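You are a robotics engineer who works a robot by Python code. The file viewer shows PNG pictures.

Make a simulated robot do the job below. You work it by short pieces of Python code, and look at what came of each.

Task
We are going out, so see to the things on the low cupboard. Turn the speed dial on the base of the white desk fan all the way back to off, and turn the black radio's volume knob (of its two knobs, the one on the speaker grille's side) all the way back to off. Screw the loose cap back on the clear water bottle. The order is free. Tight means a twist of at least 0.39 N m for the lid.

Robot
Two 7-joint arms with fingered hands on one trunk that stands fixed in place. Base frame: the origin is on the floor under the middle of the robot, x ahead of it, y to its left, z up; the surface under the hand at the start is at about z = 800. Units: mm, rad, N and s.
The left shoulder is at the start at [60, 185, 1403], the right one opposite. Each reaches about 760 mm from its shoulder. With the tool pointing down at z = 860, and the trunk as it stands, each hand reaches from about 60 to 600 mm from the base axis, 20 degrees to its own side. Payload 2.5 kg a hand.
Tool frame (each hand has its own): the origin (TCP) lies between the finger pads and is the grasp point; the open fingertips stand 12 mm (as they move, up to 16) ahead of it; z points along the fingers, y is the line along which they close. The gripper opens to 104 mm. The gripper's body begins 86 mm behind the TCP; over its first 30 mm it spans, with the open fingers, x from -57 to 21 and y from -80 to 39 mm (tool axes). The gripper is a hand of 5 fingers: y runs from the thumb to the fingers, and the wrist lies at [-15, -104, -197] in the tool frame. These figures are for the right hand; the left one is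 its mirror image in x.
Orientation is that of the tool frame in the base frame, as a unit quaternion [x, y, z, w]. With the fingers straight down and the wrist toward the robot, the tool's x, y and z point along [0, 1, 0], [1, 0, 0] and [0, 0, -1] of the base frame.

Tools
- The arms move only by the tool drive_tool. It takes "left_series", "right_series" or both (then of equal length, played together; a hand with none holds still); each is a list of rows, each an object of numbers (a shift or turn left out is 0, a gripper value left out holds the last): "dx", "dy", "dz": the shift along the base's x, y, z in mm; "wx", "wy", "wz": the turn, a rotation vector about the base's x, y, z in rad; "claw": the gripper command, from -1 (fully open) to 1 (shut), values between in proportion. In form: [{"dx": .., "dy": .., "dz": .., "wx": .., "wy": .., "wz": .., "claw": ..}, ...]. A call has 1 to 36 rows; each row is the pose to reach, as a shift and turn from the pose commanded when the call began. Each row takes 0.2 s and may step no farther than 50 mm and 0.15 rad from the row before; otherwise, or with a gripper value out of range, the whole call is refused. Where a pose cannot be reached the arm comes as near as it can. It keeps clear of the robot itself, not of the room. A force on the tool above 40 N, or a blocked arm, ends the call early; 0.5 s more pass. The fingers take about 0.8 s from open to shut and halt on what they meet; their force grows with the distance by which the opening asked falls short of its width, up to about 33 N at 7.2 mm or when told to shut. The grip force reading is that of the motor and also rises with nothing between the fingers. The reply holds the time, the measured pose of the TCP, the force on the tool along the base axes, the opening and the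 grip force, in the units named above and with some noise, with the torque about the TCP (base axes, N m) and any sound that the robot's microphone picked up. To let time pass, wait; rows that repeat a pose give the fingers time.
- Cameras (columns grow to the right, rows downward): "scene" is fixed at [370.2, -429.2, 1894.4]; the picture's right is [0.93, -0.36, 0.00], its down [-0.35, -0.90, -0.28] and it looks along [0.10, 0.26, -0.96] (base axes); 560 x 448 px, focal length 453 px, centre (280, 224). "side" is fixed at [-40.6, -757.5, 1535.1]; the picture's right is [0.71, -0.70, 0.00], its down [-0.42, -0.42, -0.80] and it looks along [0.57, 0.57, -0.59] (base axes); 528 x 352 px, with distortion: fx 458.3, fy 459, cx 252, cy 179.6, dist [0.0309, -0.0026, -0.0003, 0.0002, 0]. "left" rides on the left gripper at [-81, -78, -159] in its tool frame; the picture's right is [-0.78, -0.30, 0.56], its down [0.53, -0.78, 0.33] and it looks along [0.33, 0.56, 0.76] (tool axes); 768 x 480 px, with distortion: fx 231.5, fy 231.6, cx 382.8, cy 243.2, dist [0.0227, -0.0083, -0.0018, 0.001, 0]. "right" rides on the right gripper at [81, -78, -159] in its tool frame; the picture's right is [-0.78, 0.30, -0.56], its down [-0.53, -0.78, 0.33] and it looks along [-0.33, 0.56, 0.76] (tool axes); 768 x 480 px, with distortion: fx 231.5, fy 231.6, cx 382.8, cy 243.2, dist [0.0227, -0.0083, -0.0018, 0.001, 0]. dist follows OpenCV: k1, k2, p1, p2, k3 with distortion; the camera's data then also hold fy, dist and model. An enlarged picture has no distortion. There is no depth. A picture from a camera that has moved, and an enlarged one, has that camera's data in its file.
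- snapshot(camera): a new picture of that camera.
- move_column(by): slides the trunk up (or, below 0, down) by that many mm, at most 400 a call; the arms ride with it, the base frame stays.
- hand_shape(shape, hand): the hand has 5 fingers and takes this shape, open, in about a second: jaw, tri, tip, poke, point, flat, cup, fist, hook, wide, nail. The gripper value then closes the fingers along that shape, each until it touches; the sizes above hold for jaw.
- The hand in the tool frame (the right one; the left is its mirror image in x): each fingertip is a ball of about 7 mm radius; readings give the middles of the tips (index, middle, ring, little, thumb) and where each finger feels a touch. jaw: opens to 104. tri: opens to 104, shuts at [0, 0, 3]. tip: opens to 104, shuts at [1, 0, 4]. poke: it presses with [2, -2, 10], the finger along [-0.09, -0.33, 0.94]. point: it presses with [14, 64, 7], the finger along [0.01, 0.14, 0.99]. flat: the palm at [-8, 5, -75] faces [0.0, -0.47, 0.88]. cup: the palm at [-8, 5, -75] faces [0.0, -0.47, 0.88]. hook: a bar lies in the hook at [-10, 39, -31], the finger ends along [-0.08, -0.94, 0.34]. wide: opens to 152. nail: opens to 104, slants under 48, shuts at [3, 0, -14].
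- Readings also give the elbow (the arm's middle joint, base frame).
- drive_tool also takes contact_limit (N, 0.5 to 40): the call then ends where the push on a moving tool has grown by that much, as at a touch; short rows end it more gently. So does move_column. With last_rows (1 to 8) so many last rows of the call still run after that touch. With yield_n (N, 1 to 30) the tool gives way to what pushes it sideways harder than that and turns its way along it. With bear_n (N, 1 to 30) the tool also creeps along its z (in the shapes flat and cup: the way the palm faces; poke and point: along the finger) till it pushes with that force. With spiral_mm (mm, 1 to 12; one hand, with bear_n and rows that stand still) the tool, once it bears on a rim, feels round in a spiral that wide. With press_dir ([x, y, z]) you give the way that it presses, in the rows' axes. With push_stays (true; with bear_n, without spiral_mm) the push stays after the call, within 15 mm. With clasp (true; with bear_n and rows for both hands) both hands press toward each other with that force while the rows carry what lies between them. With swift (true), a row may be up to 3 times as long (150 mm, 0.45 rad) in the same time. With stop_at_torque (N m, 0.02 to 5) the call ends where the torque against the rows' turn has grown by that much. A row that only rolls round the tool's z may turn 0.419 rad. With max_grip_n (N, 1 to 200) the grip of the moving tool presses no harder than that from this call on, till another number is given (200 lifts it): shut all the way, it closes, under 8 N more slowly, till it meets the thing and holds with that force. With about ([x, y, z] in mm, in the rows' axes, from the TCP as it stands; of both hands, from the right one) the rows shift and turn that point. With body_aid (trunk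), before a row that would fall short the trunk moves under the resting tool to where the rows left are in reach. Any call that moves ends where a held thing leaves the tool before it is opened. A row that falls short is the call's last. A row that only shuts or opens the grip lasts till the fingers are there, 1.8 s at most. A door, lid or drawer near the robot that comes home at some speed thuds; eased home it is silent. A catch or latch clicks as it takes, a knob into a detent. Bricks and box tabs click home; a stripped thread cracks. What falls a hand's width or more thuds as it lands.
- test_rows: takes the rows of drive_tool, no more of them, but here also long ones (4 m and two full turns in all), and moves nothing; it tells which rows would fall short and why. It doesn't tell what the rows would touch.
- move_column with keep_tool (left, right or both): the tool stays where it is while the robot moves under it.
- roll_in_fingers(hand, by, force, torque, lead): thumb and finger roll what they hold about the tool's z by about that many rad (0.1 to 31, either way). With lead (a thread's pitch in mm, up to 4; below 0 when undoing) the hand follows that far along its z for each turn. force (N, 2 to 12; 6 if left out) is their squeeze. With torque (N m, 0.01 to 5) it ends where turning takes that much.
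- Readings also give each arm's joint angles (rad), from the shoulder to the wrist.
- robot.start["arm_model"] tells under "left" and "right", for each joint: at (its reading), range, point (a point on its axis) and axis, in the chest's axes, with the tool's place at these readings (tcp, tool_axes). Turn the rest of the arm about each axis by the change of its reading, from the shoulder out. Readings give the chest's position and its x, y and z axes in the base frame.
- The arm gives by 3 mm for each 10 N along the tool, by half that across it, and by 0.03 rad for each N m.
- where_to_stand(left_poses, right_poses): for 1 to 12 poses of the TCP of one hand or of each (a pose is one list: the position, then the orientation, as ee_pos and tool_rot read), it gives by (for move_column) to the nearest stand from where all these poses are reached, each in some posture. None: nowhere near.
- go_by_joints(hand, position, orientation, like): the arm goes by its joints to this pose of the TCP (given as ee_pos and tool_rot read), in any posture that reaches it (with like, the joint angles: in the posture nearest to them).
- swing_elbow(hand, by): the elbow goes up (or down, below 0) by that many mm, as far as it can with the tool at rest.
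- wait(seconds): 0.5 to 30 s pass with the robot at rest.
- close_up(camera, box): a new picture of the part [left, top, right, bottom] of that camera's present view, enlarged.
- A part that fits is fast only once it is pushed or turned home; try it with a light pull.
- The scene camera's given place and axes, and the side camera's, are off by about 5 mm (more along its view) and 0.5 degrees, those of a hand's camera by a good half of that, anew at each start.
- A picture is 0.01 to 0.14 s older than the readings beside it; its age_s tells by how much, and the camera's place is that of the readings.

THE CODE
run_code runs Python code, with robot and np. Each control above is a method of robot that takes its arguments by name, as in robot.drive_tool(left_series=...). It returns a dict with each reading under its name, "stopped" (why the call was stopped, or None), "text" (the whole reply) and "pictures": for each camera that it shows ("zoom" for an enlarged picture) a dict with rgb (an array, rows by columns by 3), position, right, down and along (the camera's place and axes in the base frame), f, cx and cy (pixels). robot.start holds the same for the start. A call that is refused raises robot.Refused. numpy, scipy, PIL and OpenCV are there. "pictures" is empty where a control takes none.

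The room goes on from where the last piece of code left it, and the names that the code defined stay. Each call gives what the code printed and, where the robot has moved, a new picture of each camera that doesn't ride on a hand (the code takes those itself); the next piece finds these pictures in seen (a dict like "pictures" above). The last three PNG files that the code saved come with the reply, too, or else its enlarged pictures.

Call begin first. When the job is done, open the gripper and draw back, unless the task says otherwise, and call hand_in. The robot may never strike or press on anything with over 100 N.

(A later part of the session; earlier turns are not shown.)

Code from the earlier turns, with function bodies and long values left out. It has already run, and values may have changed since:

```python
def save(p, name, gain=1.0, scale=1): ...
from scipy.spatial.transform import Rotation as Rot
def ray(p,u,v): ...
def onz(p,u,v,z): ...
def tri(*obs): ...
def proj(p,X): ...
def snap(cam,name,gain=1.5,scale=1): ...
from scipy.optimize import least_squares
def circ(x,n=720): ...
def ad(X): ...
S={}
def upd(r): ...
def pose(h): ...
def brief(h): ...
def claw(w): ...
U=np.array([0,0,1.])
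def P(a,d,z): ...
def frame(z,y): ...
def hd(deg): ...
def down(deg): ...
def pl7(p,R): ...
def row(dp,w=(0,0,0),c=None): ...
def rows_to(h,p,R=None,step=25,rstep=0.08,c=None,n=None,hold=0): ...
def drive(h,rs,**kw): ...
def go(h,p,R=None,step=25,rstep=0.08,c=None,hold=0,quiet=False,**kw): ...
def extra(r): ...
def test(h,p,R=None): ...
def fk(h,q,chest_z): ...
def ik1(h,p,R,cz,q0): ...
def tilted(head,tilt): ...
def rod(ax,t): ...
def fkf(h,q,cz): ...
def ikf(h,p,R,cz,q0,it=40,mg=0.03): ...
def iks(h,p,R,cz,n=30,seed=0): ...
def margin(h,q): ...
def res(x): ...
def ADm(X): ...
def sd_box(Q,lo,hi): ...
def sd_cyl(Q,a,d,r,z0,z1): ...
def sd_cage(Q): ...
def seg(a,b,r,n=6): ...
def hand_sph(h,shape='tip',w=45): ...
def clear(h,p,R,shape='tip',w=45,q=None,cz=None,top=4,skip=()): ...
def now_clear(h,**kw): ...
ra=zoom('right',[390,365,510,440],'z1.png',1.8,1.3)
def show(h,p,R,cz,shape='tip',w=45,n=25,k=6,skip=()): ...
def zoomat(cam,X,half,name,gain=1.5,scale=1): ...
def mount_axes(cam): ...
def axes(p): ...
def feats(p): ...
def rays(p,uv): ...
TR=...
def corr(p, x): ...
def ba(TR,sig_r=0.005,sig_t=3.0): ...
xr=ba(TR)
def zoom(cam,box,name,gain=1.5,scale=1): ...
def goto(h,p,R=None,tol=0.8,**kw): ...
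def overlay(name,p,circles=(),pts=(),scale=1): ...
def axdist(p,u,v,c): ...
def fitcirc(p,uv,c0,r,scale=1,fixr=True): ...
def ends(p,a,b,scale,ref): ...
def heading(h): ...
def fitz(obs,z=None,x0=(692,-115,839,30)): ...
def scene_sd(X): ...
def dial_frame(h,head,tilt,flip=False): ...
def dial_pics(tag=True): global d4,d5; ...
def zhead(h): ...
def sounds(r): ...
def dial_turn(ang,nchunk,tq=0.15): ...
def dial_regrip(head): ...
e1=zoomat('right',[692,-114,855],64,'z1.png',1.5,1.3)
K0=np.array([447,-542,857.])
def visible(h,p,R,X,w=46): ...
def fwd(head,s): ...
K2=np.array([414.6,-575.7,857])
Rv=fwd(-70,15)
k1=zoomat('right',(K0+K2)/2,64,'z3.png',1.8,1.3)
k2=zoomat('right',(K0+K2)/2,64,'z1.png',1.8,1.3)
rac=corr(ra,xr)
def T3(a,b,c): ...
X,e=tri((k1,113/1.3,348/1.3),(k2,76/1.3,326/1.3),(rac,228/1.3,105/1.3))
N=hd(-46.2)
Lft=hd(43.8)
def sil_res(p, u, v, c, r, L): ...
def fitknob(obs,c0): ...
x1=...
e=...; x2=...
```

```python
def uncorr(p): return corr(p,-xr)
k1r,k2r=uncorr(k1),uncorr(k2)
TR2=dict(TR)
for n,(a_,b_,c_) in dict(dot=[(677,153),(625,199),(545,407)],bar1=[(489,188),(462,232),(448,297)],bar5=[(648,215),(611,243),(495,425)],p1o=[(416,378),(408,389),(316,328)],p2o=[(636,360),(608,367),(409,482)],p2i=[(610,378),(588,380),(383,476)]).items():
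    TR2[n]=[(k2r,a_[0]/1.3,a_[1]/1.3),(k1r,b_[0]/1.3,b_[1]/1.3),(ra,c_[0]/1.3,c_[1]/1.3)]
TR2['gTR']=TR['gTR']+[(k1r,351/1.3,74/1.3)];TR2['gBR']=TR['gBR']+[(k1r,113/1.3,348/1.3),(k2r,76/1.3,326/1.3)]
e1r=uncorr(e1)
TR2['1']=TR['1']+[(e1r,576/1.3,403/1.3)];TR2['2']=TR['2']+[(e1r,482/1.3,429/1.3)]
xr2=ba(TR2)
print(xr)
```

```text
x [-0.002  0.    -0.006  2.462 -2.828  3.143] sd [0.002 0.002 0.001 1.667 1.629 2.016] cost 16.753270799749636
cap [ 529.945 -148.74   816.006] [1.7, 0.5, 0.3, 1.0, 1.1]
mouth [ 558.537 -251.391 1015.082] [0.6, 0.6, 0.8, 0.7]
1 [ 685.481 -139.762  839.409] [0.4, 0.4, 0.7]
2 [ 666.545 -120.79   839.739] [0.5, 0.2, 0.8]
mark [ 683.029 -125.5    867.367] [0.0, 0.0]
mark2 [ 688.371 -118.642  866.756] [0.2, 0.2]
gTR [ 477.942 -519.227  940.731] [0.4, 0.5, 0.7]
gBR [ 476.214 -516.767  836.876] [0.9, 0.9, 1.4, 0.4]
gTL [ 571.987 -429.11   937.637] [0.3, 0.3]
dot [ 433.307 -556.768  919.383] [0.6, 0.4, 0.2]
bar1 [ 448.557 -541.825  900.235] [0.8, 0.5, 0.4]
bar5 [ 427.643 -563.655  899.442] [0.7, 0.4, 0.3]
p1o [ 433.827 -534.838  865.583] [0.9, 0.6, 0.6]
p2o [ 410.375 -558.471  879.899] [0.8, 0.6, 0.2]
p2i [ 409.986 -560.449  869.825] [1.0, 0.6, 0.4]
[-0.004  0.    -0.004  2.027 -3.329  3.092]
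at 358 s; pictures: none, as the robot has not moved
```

```python
KF=np.array([443.5,-528.5,864.]);K2F=KF-Lft*46.3;KR=13.6;KL=15.5
_ssd2=scene_sd
def sd_knob(X,c):
    Q=X-c;ax=Q@N;rad=np.linalg.norm(Q-np.outer(ax,N),axis=1)
    q=np.stack([rad-(KR-2),np.abs(ax-KL/2)-(KL/2-2)],1)
    return np.linalg.norm(np.maximum(q,0),axis=1)+np.minimum(q.max(1),0)-2
def scene_sd(X):
    o=_ssd2(X);X=np.atleast_2d(X);Q=X-KF;Q=np.stack([Q@Lft,Q@N,X[:,2]],1)
    o['radio']=sd_box(Q,[-78,KL+14,818],[165,KL+80,942])-14
    o['knob2']=sd_knob(X,K2F)
    return o
_hs=hand_sph
def hand_sph(h,shape='tip',w=45):
    s=_hs(h,shape,w)
    s[0,3]=8; 
    if shape=='tip':
        i=10; s[i,3]=7.3; s[i+1,3]=8
    return s
s=hand_sph('right');print(s[:13])
def knob_frame(t,psi,flip=False,s=0):
    z=N*np.cos(np.radians(t))-U*np.sin(np.radians(t))
    R0=frame(z,Lft if flip else -Lft)
    R0=R0*Rot.from_rotvec([np.radians(s),0,0])
    return Rot.from_rotvec(-N*np.radians(psi))*R0
for flip in (False,True):
  for t in (-45,-30,-15,0,15,30,45,60,75):
    out=[]
    for psi in range(-120,121,15):
        R=knob_frame(t,psi,flip);p=KF+N*6-R.as_matrix()[:,2]*3.5
        cl=clear('right',p,R,'tip',32,top=1,skip=('knob2',))[0]
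        k2c=[c for c in clear('right',p,R,'tip',32,top=20) if c[1]=='knob2'][0][0]
        out.append(f"{psi}:{cl[0]}{cl[1][:2]}/{k2c}" if cl[0]>-5 else '')
    print(flip,t,' '.join(o for o in out if o))
```

```text
[[   0.     -29.5      3.       8.   ]
 [   0.     -33.5     -8.5      9.   ]
 [   0.     -37.5    -20.       9.   ]
 [   0.     -37.5    -20.      11.   ]
 [   0.     -42.333  -33.333   11.   ]
 [   0.     -47.167  -46.667   11.   ]
 [   0.     -52.     -60.      11.   ]
 [   0.     -52.     -65.      20.   ]
 [  -1.5    -53.5    -82.5     20.   ]
 [  -3.     -55.    -100.      20.   ]
 [   0.      29.5      3.       7.3  ]
 [   2.5     33.5     -8.5      8.   ]
 [   5.      37.5    -20.       9.   ]]
False -45 
False -30 
False -15 
False 0 
False 15 
False 30 
False 45 -45:0fl/-4 -30:2ra/-4 -15:2ra/-5 0:2ra/-1 15:2ra/4
False 60 -105:2ra/8 -90:2ra/13 -75:0fl/2 -45:2ra/-10 -30:2ra/-10 -15:2ra/-8 0:2ra/-1 15:2ra/4 30:2ra/8
False 75 -105:0ra/4 -90:0ra/4 -75:0ra/-2 -60:0ra/-13 -45:0ra/-16 -30:0ra/-16 -15:0ra/-9 0:0ra/0 15:0ra/4 30:0ra/8 60:-4ti/20
True -45 
True -30 
True -15 
True 0 
True 15 
True 30 
True 45 
True 60 
True 75
at 358 s; pictures: none, as the robot has not moved
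```

```python
go('right',P(-20,620,1100),fwd(-65,15),step=20)
r=upd(robot.hand_shape(shape='point',hand='right'));brief('right');extra(r);print(S['right_fingertips'])
pp=snap('right','z1.png',1.6)
p,R=pose('right')
pq=zoomat('side',p+[0,0,40],100,'z2.png',1.8,2)
TIP=np.array(S['right_fingertips'][0])
_hs2=hand_sph
def hand_sph(h,shape='tip',w=45):
    if shape!='point': return _hs2(h,shape,w)
    s=[list(TIP)+[7.3]]+seg(TIP+np.array([0,-1.5,-10]),[12,52,-45],9,4)+seg([12,52,-45],[10,30,-85],11,4)
    s+=seg([0,-52,-65],[-3,-55,-100],20,3)+seg([0,-45,-55],np.array(S['right_fingertips'][4]),13,4)
    for x in(-10,-28,-46): s+=seg([x,-5,-52],[x,10,-30],11,3)+seg([x,10,-30],[x,32,-42],11,3)+seg([x,32,-42],[x,28,-85],11,4)
    for x in(5,-18,-41): s+=seg([x,22,-92],[x*0.7-5,-40,-120],17,5)
    s+=seg([-15,-55,-132],[-15,-104,-197],42,4)+[[87,-87,-172,24]]+seg([80,-85,-172],[20,-80,-165],8,4)
    return np.array(s)
def tip_at(phi,ax=5.0,gap=0.0): return KF+N*ax+(KR+7+gap)*(-Lft*np.cos(np.radians(phi))+U*np.sin(np.radians(phi)))
for head in (-55,-65,-75,-85):
  for s_ in (5,12,20):
    R=fwd(head,s_);o=[]
    for phi in (60,90,135):
        p=tip_at(phi)-R.apply(TIP);q,ok=ikf('right',p,R,1204,S['right_joint angles'],it=80)
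        o.append((ok,clear('right',p,R,'point',46,q,1204,top=3)))
    print(head,s_,np.round(q,2));[print('      ',x) for x in o]
```

```text
right t 360.1 pos [ 424.9 -450.  1100.5] rot [0.968 0.215 0.028 0.125] F [-1.0, -1.1, -0.1] M [0.02, 0.02, 0.02] w 46.2 g 0.1 stopped None
   elbow [119.4, -446.8, 1232.0] q [2.035, 1.393, -1.873, 1.986, 0.796, -1.758, 1.578] chest z 1207.8
   > right joints allow a turn about the tool's z of: [1.92, -3.491]
right t 361.7 pos [ 424.7 -449.9 1100.7] rot [0.968 0.215 0.028 0.126] F [-0.2, 0.3, -0.2] M [-0.02, 0.03, -0.01] w 0.0 g 0.0 stopped None
[[13.8, 66.5, -0.9], [-10.0, -7.9, -52.4], [-25.7, -10.4, -59.6], [-38.3, -10.4, -62.2], [18.7, 32.5, -27.4]]
-55 5 [ 1.65  1.43 -2.21  1.79  0.59 -1.03  1.81]
       (True, [(-17, 'flask', 'fore'), (3, 'radio', '[14, 66, -1]'), (19, 'knob2', '[14, 66, -1]')])
       (True, [(-10, 'flask', 'fore'), (3, 'radio', '[14, 66, -1]'), (22, 'tin', '[6, -19, -46]')])
       (True, [(-2, 'flask', 'fore'), (3, 'radio', '[14, 66, -1]'), (16, 'tin', '[6, -19, -46]')])
-55 12 [ 1.61  1.39 -2.27  1.83  0.38 -1.09  2.02]
       (True, [(-17, 'flask', 'fore'), (3, 'radio', '[14, 66, -1]'), (10, 'tin', '[6, -19, -46]')])
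       (True, [(-9, 'flask', 'fore'), (3, 'radio', '[14, 66, -1]'), (11, 'tin', '[6, -19, -46]')])
       (True, [(-6, 'flask', 'fore'), (3, 'radio', '[14, 66, -1]'), (5, 'tin', '[6, -19, -46]')])
-55 20 [ 1.55  1.32 -2.35  1.83  0.18 -1.19  2.25]
       (True, [(-12, 'flask', 'fore'), (-5, 'tin', '[0, -45, -55]'), (3, 'radio', '[14, 66, -1]')])
       (True, [(-9, 'flask', 'fore'), (-3, 'tin', '[0, -45, -55]'), (3, 'radio', '[14, 66, -1]')])
       (True, [(-9, 'tin', '[0, -45, -55]'), (-3, 'flask', 'fore'), (3, 'radio', '[14, 66, -1]')])
-65 5 [ 1.62  1.32 -2.18  1.74  0.67 -1.18  1.97]
       (True, [(3, 'radio', '[14, 66, -1]'), (5, 'flask', 'fore'), (19, 'knob2', '[14, 66, -1]')])
       (True, [(3, 'radio', '[14, 66, -1]'), (10, 'flask', 'fore'), (22, 'tin', '[6, -19, -46]')])
       (True, [(3, 'radio', '[14, 66, -1]'), (13, 'flask', 'fore'), (15, 'tin', '[12, 7, -37]')])
-65 12 [ 1.58  1.27 -2.23  1.77  0.51 -1.24  2.14]
       (True, [(-1, 'flask', 'fore'), (3, 'radio', '[14, 66, -1]'), (8, 'tin', '[6, -19, -46]')])
       (True, [(3, 'radio', '[14, 66, -1]'), (6, 'flask', 'fore'), (11, 'tin', '[6, -19, -46]')])
       (True, [(3, 'radio', '[14, 66, -1]'), (5, 'tin', '[6, -19, -46]'), (13, 'flask', 'fore')])
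-65 20 [ 1.52  1.18 -2.29  1.76  0.37 -1.34  2.32]
       (True, [(-5, 'tin', '[0, -45, -55]'), (3, 'flask', 'fore'), (3, 'radio', '[14, 66, -1]')])
       (True, [(-3, 'tin', '[0, -45, -55]'), (3, 'radio', '[14, 66, -1]'), (8, 'flask', 'fore')])
       (True, [(-9, 'tin', '[0, -45, -55]'), (3, 'radio', '[14, 66, -1]'), (11, 'flask', 'fore')])
-75 5 [ 1.59  1.2  -2.14  1.66  0.78 -1.3   2.09]
       (True, [(3, 'radio', '[14, 66, -1]'), (18, 'flask', 'fore'), (19, 'knob2', '[14, 66, -1]')])
       (True, [(3, 'radio', '[14, 66, -1]'), (22, 'tin', '[6, -19, -46]'), (26, 'flask', 'fore')])
       (True, [(3, 'radio', '[14, 66, -1]'), (14, 'tin', '[-10, 10, -30]'), (31, 'flask', 'fore')])
-75 12 [ 1.55  1.14 -2.19  1.67  0.66 -1.36  2.23]
       (True, [(3, 'radio', '[14, 66, -1]'), (8, 'tin', '[6, -19, -46]'), (19, 'flask', 'fore')])
       (True, [(3, 'radio', '[14, 66, -1]'), (11, 'tin', '[6, -19, -46]'), (24, 'flask', 'fore')])
       (True, [(3, 'radio', '[14, 66, -1]'), (5, 'tin', '[6, -19, -46]'), (28, 'flask', 'fore')])
-75 20 [ 1.48  1.05 -2.23  1.65  0.55 -1.45  2.37]
       (True, [(-5, 'tin', '[0, -45, -55]'), (3, 'radio', '[14, 66, -1]'), (16, 'flask', 'fore')])
       (True, [(-3, 'tin', '[0, -45, -55]'), (3, 'radio', '[14, 66, -1]'), (22, 'flask', 'fore')])
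       (True, [(-9, 'tin', '[0, -45, -55]'), (3, 'radio', '[14, 66, -1]'), (30, 'flask', 'fore')])
-85 5 [ 1.56  1.08 -2.1   1.53  0.9  -1.39  2.18]
       (True, [(3, 'radio', '[14, 66, -1]'), (19, 'knob2', '[14, 66, -1]'), (19, 'tin', '[6, -19, -46]')])
       (True, [(3, 'radio', '[14, 66, -1]'), (19, 'tin', '[-28, 10, -30]'), (30, 'knob2', '[14, 66, -1]')])
       (True, [(3, 'radio', '[14, 66, -1]'), (8, 'tin', '[-46, 10, -30]'), (40, 'rhandle', '[14, 65, -11]')])
-85 12 [ 1.52  1.02 -2.14  1.53  0.8  -1.45  2.3 ]
       (True, [(3, 'radio', '[14, 66, -1]'), (8, 'tin', '[6, -19, -46]'), (19, 'knob2', '[14, 66, -1]')])
       (True, [(3, 'radio', '[14, 66, -1]'), (11, 'tin', '[6, -19, -46]'), (30, 'knob2', '[14, 66, -1]')])
       (True, [(1, 'tin', '[-46, 10, -30]'), (3, 'radio', '[14, 66, -1]'), (41, 'rhandle', '[14, 65, -11]')])
-85 20 [ 1.45  0.93 -2.17  1.49  0.72 -1.53  2.4 ]
       (True, [(-5, 'tin', '[0, -45, -55]'), (3, 'radio', '[14, 66, -1]'), (19, 'knob2', '[14, 66, -1]')])
       (True, [(-3, 'tin', '[0, -45, -55]'), (3, 'radio', '[14, 66, -1]'), (30, 'knob2', '[14, 66, -1]')])
       (True, [(-9, 'tin', '[0, -45, -55]'), (3, 'radio', '[14, 66, -1]'), (22, 'bottle', '[87, -87, -172]')])
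at 362 s; pictures: scene, side, z1.png, z2.png
```

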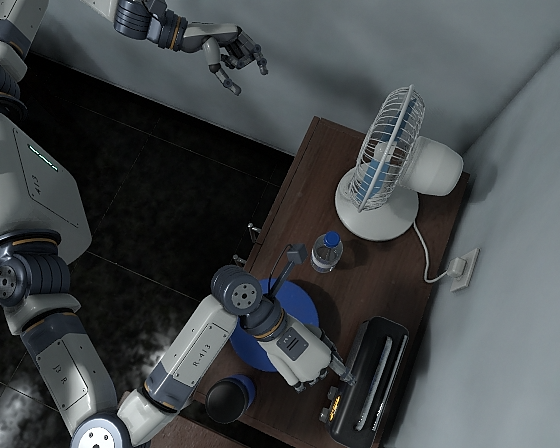

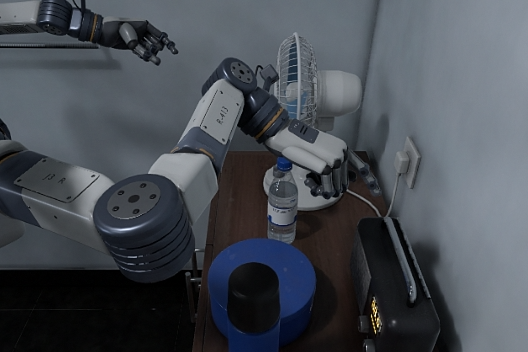

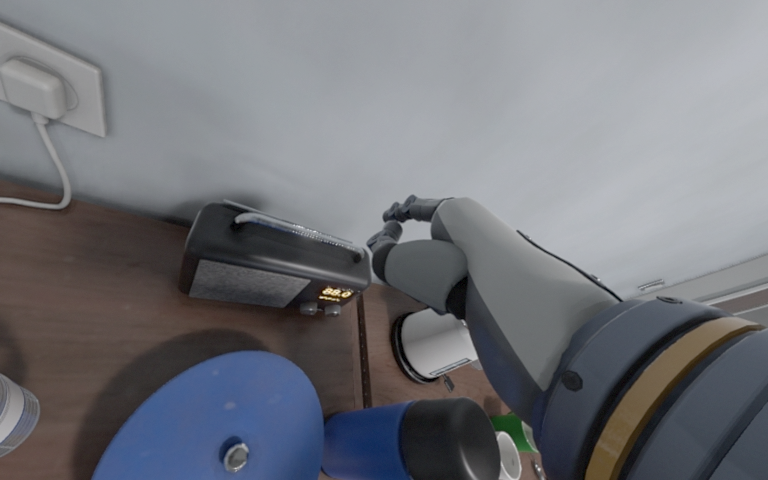

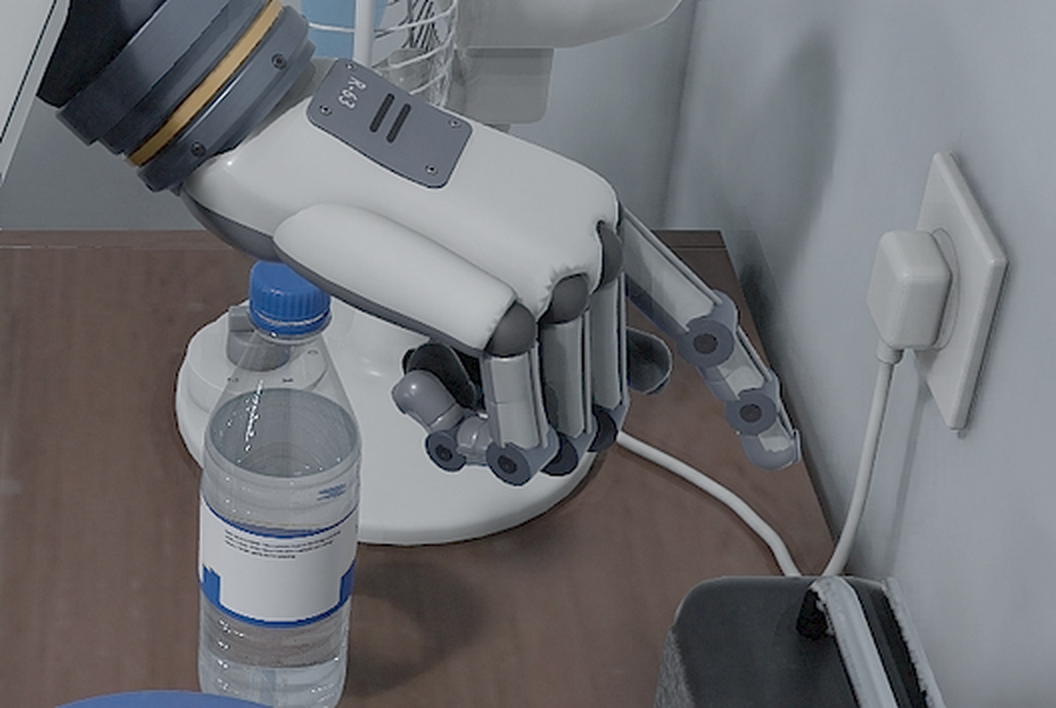

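```python
_ssd3=scene_sd
def scene_sd(X):
    o=_ssd3(X);o['tinknob']=sd_cyl(ADm(X),16,523,13,800,907);return o
r=upd(robot.move_column(by=80,keep_tool='right'));print(S['right_elbow'],S['chest position'],now_clear('left'))
Rp=fwd(-80,4)
def tcp_for(T): return np.array(T)-Rp.apply(TIP)
def tipnow(): p,R=pose('right');return p+R.apply(TIP)
def kn(X): Q=np.array(X)-KF;return np.round([Q@Lft,Q@N,Q[2]],1)
T0=tip_at(90,ax=-15,gap=130)
go('right',tcp_for(T0),Rp,step=20);print(now_clear('right'))
p=tcp_for(tip_at(120,4));q,ok=ikf('right',p,Rp,S['chest position'][2],S['right_joint angles'],it=80);print(ok,q,clear('right',p,Rp,'point',0,q,S['chest position'][2],top=5))
go('right',tcp_for(tip_at(90,ax=-8,gap=60)),Rp,step=12,contact_limit=3);print(now_clear('right'))
go('right',tcp_for(tip_at(90,ax=0,gap=22)),Rp,step=6,hold=2,contact_limit=2);print(now_clear('right'),kn(tipnow()))
def radio_pics():
    global k4,k5,k6
    k4=zoomat('right',KF+[0,0,12],64,'z1.png',1.8,1.3)
    overlay('z1.png',k4,[(KF,N,KR-1),(KF+N*KL,N,KR)],[KF,tipnow()],1.3)
    k5=zoom('side',[320,282,425,352],'z2.png',2.0,2)
    k6=zoomat('scene',KF+[0,0,12],47,'z3.png',2.0,1.5)
radio_pics()
```

```text
[121.6, -450.3, 1299.1] [-1.0, 0.0, 1287.9] [(214, 'lwall', 'upper'), (221, 'cage', '[0, 31, 3]'), (353, 'neck', '[0, 31, 3]'), (356, 'bottle', '[0, -31, 3]')]
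right t 365.1 pos [ 407.6 -454.8 1008. ] rot [0.996 0.086 0.002 0.035] F [0.4, -0.6, 0.5] M [-0.04, 0.01, 0.0] w 0.0 g 0.0 stopped None
   elbow [150.3, -439.6, 1286.3] q [1.649, 1.3, -1.998, 1.801, 0.84, -1.518, 2.044] chest z 1287.9
   > right joints allow a turn about the tool's z of: [2.094, -3.316]
[(58, 'flask', '[-46, -5, -52]'), (63, 'radio', '[14, 66, -1]'), (66, 'rhandle', '[14, 66, -1]'), (136, 'tin', '[14, 66, -1]')]
True [ 1.344  1.018 -2.117  1.394  0.802 -1.158  2.25 ] [(4, 'radio', '[14, 66, -1]'), (15, 'tin', '[-28, 10, -30]'), (36, 'tinknob', '[0, -52, -65]'), (38, 'knob2', '[14, 66, -1]'), (40, 'rhandle', '[14, 65, -11]')]
right t 368.3 pos [ 413.8 -459.9  939.9] rot [0.996 0.087 0.002 0.035] F [0.5, 0.1, -0.6] M [-0.01, 0.03, 0.02] w 0.0 g 0.1 stopped None
   elbow [172.9, -426.2, 1270.2] q [1.454, 1.185, -2.035, 1.627, 0.78, -1.33, 2.164] chest z 1292.1
   > right joints allow a turn about the tool's z of: [1.571, -1.222]
[(16, 'radio', '[14, 66, -1]'), (51, 'rhandle', '[14, 66, -1]'), (64, 'flask', '[-46, -5, -52]'), (74, 'knob2', '[14, 66, -1]')]
right t 370.4 pos [ 418.9 -465.2  900.2] rot [0.995 0.087 0.006 0.038] F [-0.6, 0.4, 0.5] M [0.01, 0.02, 0.04] w 0.0 g 0.0 stopped None
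   elbow [192.9, -418.0, 1254.3] q [1.344, 1.107, -2.039, 1.492, 0.757, -1.223, 2.217] chest z 1292.1
   > left_mean force: [-0.44, -0.21, 0.26]
   > right_mean force: [-0.07, -0.26, -0.25]
   > right joints allow a turn about the tool's z of: [1.222, -1.222]
[(8, 'radio', '[14, 66, -1]'), (37, 'tin', '[-28, 10, -30]'), (42, 'knob2', '[14, 66, -1]'), (43, 'rhandle', '[14, 66, -1]')] [ 0.7 -0.  42.3]
at 370 s; pictures: scene, side, z1.png, z2.png, z3.png
```

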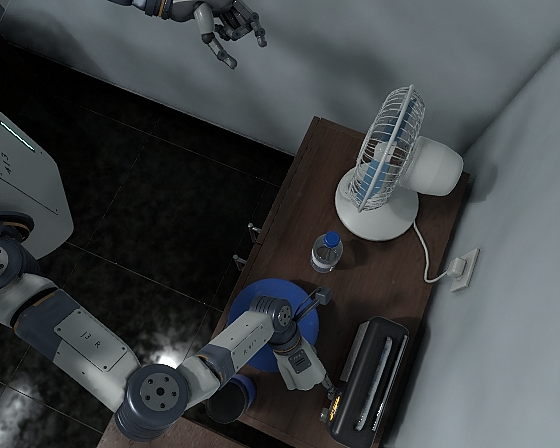

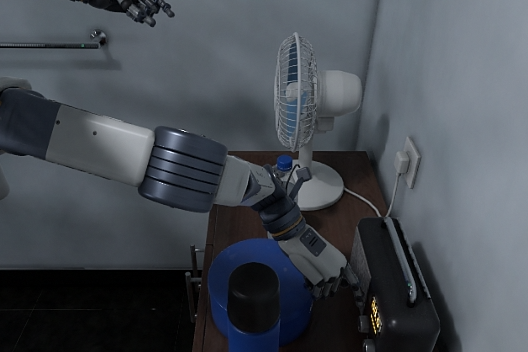

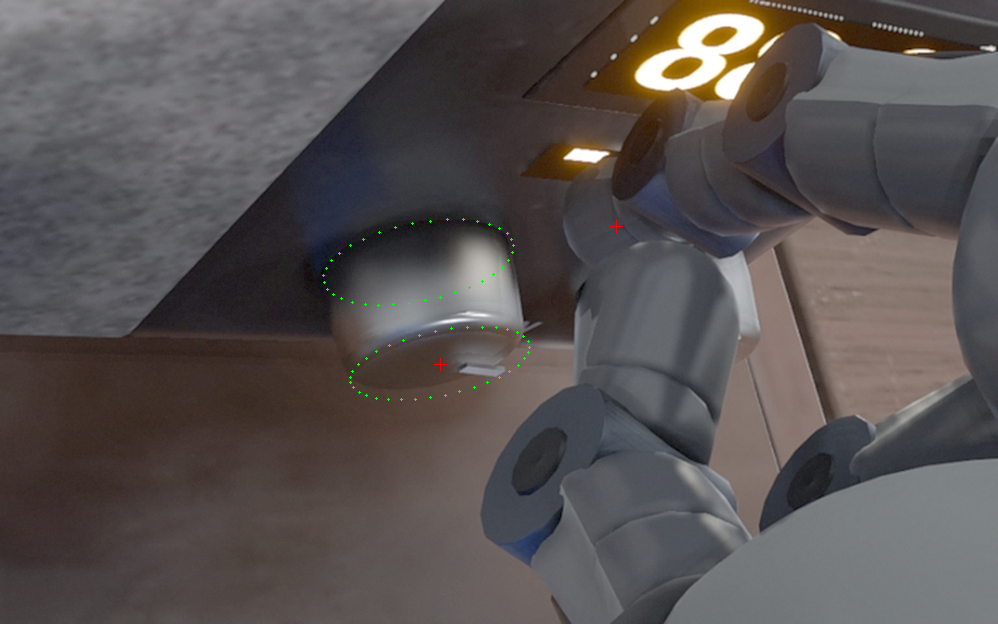

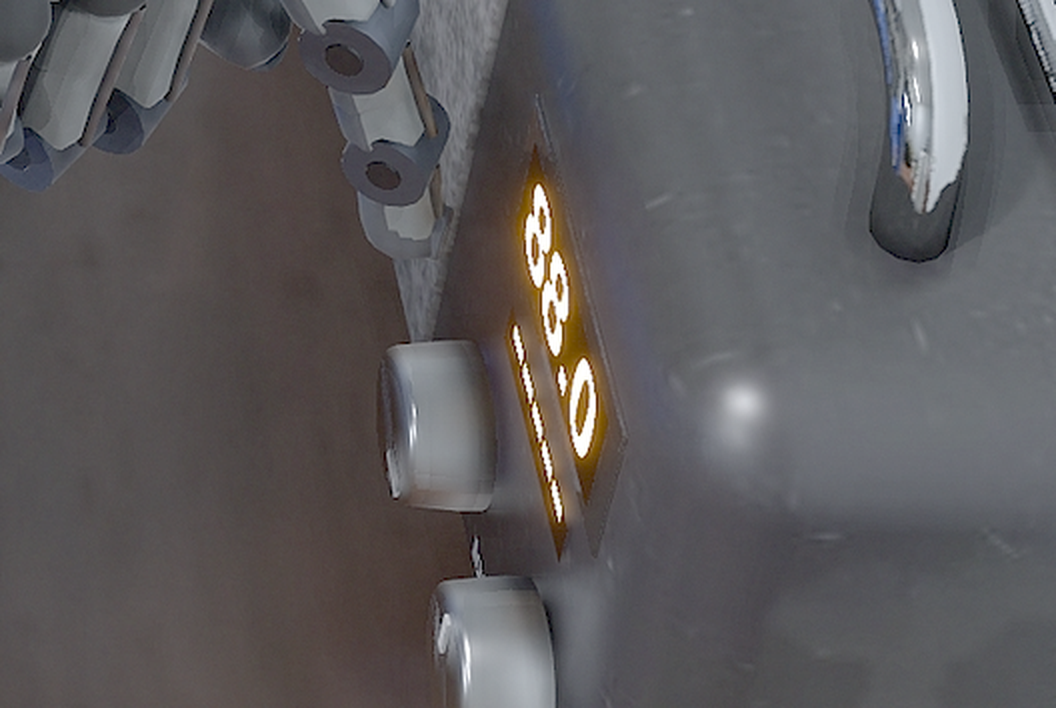

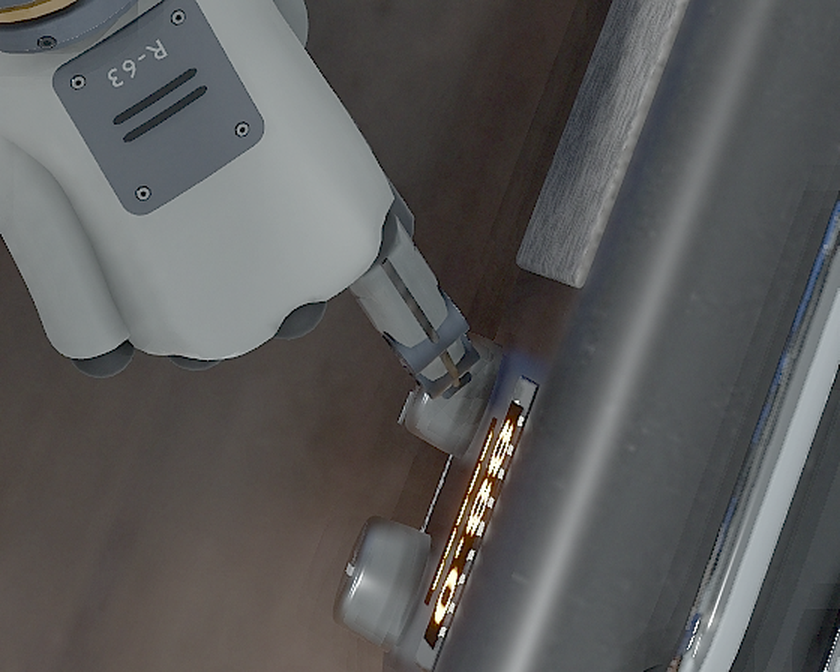

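```python
print('side',proj(k5,[tipnow(),KF,KF+N*KL,K2F])*2, k5['f']*2/np.linalg.norm(KF-k5['position']))
print('scene',proj(k6,[tipnow(),KF,KF+N*KL,K2F])*1.5, k6['f']*1.5/np.linalg.norm(KF-k6['position']))
print(S['right_fingertips'])
go('right',tcp_for(tip_at(90,ax=4,gap=10)),Rp,step=4,hold=2,contact_limit=1.5);print(kn(tipnow()))
if not S['stopped']:
    r=drive('right',[row([0,0,-0.8*i]) for i in range(1,22)],contact_limit=1.5);brief('right');extra(r);print(kn(tipnow()),S['right_fingertips'][0])
radio_pics()
```

```text
side [[408.619 204.263]
 [375.108 365.362]
 [465.133 367.409]
 [419.02  599.669]] 5.4063341722948115
scene [[436.634 344.765]
 [416.6   335.036]
 [476.071 364.055]
 [339.347 522.822]] 3.900736171137313
[[14.4, 62.9, 0.4], [-9.9, -7.3, -57.4], [-24.8, -9.9, -62.1], [-36.8, -9.7, -66.6], [17.6, 31.1, -27.5]]
right t 371.6 pos [ 421.3 -470.1  888.6] rot [0.996 0.087 0.002 0.035] F [-1.0, -0.1, -0.3] M [0.02, -0.02, 0.02] w 0.0 g 0.0 stopped None
   elbow [194.5, -416.6, 1247.4] q [1.312, 1.079, -2.037, 1.435, 0.766, -1.189, 2.208] chest z 1292.1
   > left_mean force: [-0.09, -0.02, 0.58]
   > right_mean force: [0.55, 0.29, 0.07]
   > right joints allow a turn about the tool's z of: [1.222, -1.222]
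[-1.   5.2 30.1]
right t 376.2 pos [ 420.2 -470.2  874.1] rot [0.996 0.087 0.002 0.036] F [0.1, 0.5, -0.2] M [0.01, -0.04, 0.01] w 0.0 g 0.0 stopped None
   > right joints allow a turn about the tool's z of: [1.047, -2.269]
[-1.9  4.5 15.8] [14.4, 62.9, 0.4]
at 376 s; pictures: scene, side, z1.png, z2.png, z3.png
```

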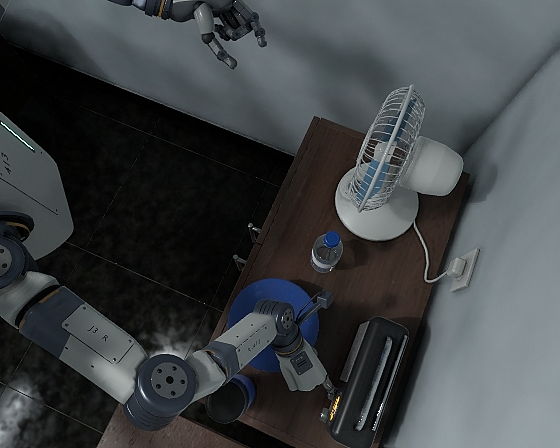

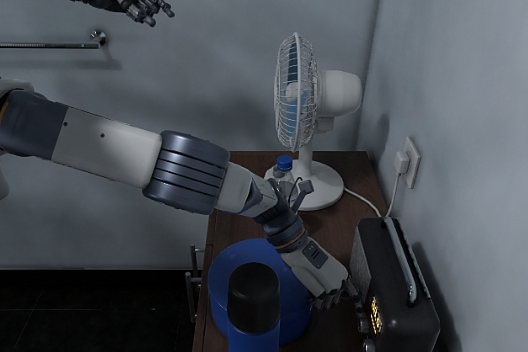

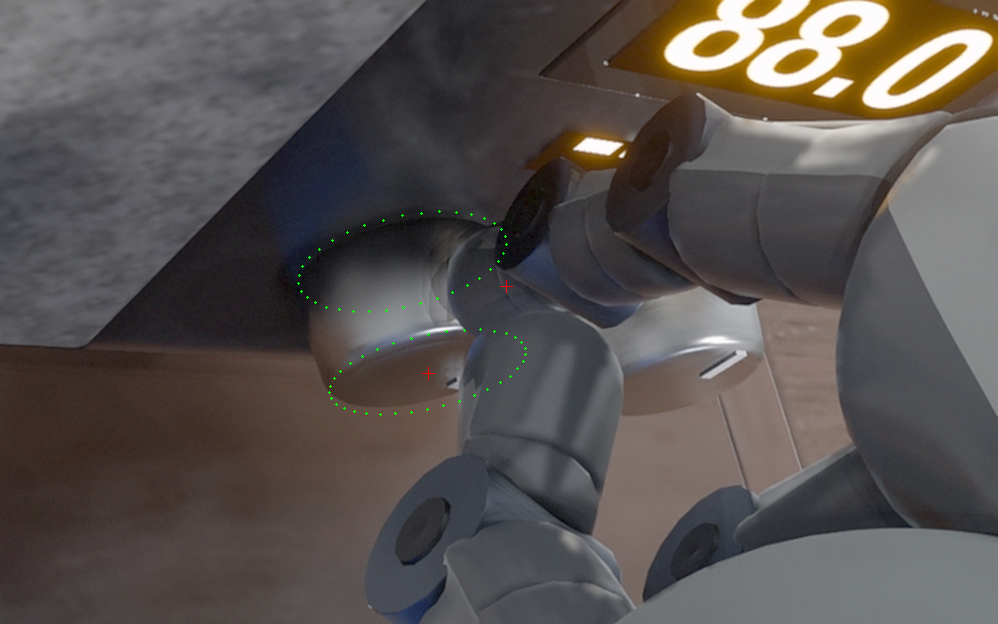

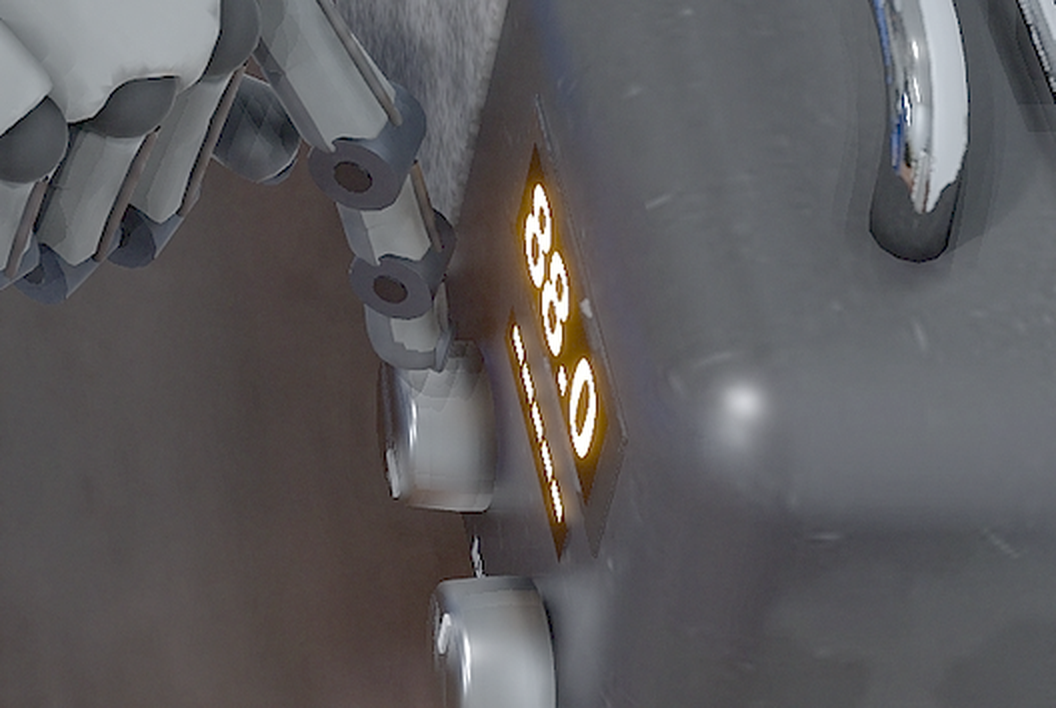

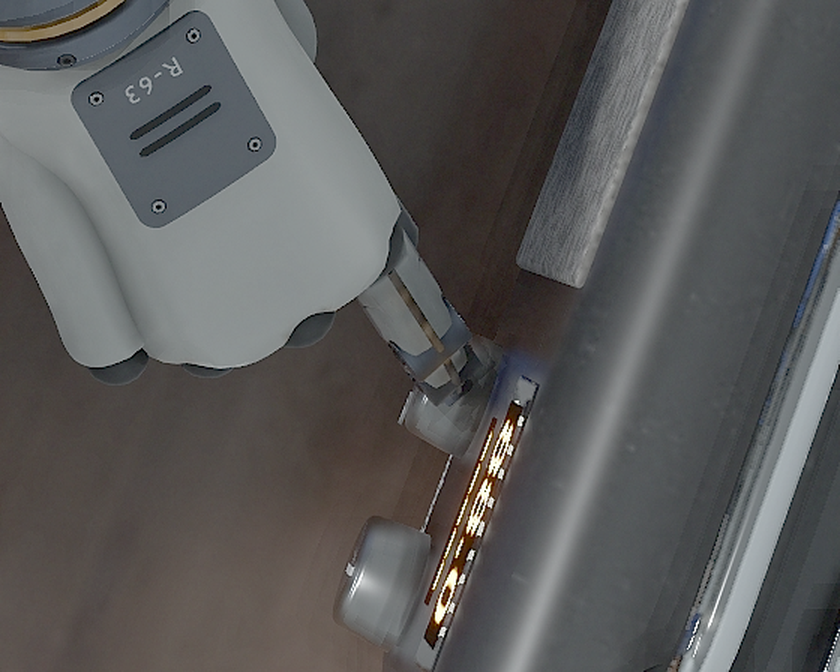

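```python
TIP=np.array([14.3,63.2,0.3])
t=tipnow();print(kn(t))
uv=proj(k5,t)[0]*2;print('tip model in side',uv)
off=np.array([404,332])-uv;print(off)
X,e=tri((k5,(396-off[0])/2,(424-off[1])/2),(k4,425/1.3,368/1.3));print(X,kn(X),e)
X2,e=tri((k5,(478-off[0])/2,(428-off[1])/2),(k4,402/1.3,268/1.3));print(X2,kn(X2),e)
```

```text
[ 0.3  2.1 14.3]
tip model in side [398.748 311.701]
[ 5.252 20.299]
[ 442.744 -533.459  858.919] [-4.   3.1 -5.1] [0.3, 0.3]
[ 452.599 -543.924  858.703] [-4.1 17.4 -5.3] [0.5, 0.5]
at 376 s; pictures: none, as the robot has not moved
```

```python
KF=np.array([442.8,-533.5,858.8]);K2F=KF-Lft*46.3
def tip_go(T,**kw):
    dp=np.array(T)-tipnow();n=max(1,int(np.ceil(np.linalg.norm(dp)/4)))
    return drive('right',[row(dp*i/n) for i in range(1,n+1)]+[row(dp)]*2,**kw)
tip_go(tip_at(110,ax=0,gap=5),contact_limit=1.5);print(kn(tipnow()),S['stopped'])
tip_go(tip_at(90,ax=4.5,gap=5),contact_limit=1.5);print(kn(tipnow()),S['stopped'])
if not S['stopped']:
    r=drive('right',[row([0,0,-0.7*i]) for i in range(1,18)],contact_limit=1.5);brief('right');extra(r);print(kn(tipnow()),S['right_fingertips'][0])
radio_pics()
```

```text
[ 9.1  0.6 22.2] None
[ 0.9  4.5 26.5] None
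right t 382.1 pos [ 420.8 -476.4  869.4] rot [0.995 0.088 0.003 0.036] F [0.8, 0.3, 2.1] M [-0.09, -0.03, 0.01] w 96.3 g 0.0 stopped None
   > right_touch: [[14.1, 63.2, 5.3], -, -, -, -]
   > right joints allow a turn about the tool's z of: [1.047, -2.269]
[ 0.6  4.  14.9] [14.1, 63.5, -1.5]
at 382 s; pictures: scene, side, z1.png, z2.png, z3.png
```

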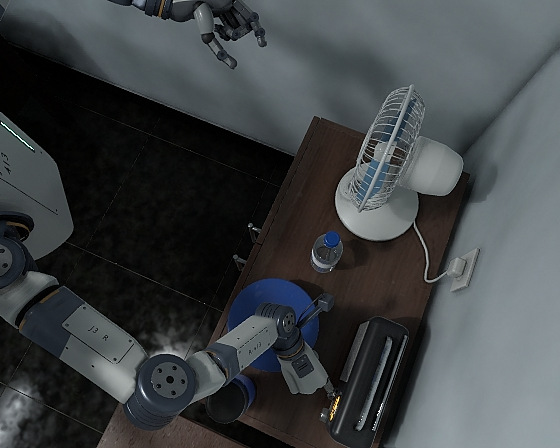

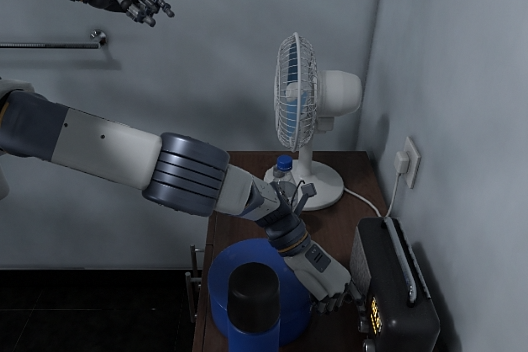

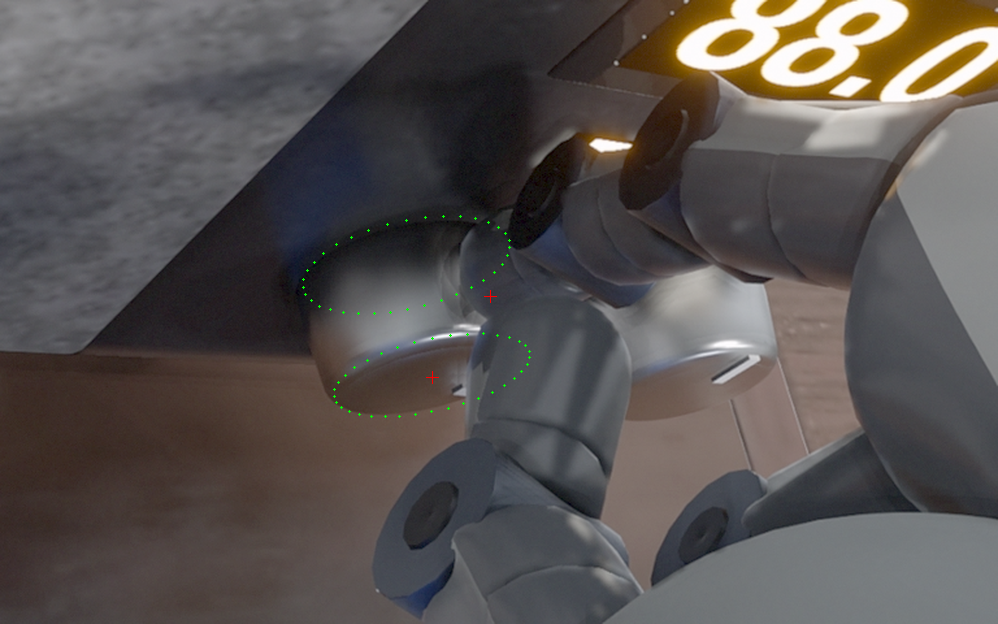

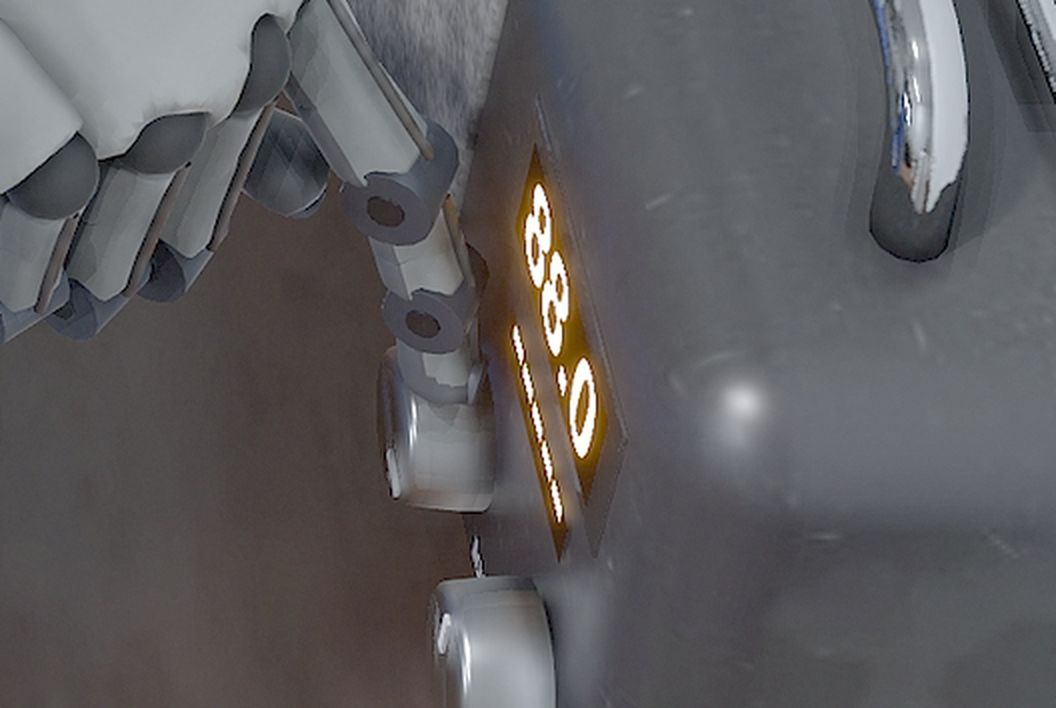

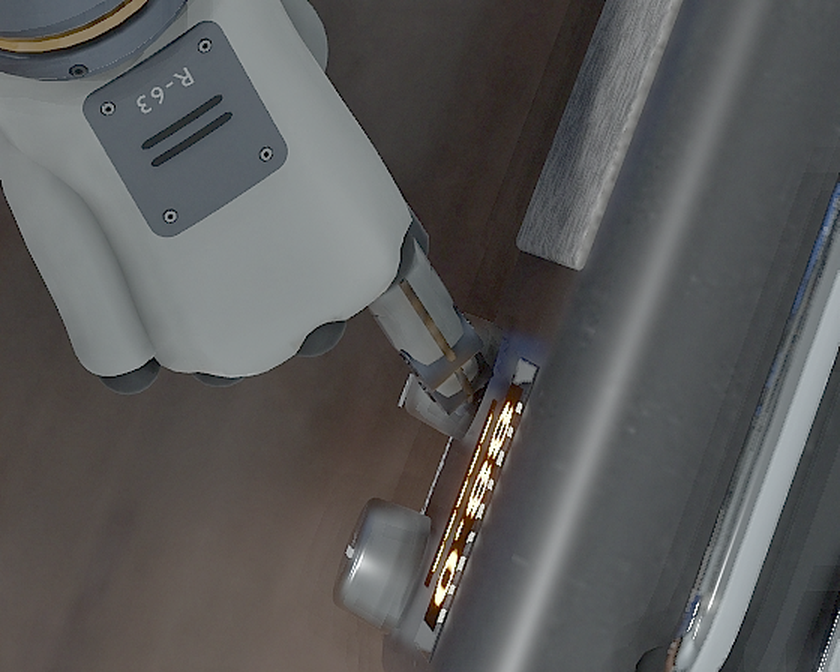

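```python
KF=np.array([442.5,-533.8,855.3]);K2F=KF-Lft*46.3
def rad(phi): return -Lft*np.cos(np.radians(phi))+U*np.sin(np.radians(phi))
def arc_rows(ph0,ph1,dphi=4,pre=4,RR=20.3):
    n=int(np.ceil(abs(ph1-ph0)/dphi))
    return [row([0,0,0])]*pre+[row(RR*(rad(ph)-rad(ph0))) for ph in np.linspace(ph0,ph1,n+1)[1:]]
def st(r):
    print(kn(tipnow()),'F',S.get('right_mean force'),S['right_force'],'tip',S['right_fingertips'][0],S['stopped'],sounds(r),[l for l in r['text'].split('\n') if 'right_touch' in l])
rs=arc_rows(90,120);rs+=[rs[-1]]*2
r=drive('right',rs,bear_n=3.5,press_dir=[float(v) for v in -rad(100)]);st(r);extra(r)
radio_pics()
```

```text
[11.   4.8 18.5] F [0.14, 0.6, 4.37] [1.3, 0.7, 4.6] tip [15.0, 62.1, -0.1] None ['heard: click'] ['right_touch: [[12.1, 68.0, 4.4], -, -, -, -]']
   > left_mean force: [-0.23, 0.41, 0.31]
   > right_mean force: [0.14, 0.6, 4.37]
   > right_touch: [[12.1, 68.0, 4.4], -, -, -, -]
   > right joints allow a turn about the tool's z of: [0.873, -2.269]
   > heard: click
at 385 s; pictures: scene, side, z1.png, z2.png, z3.png
```

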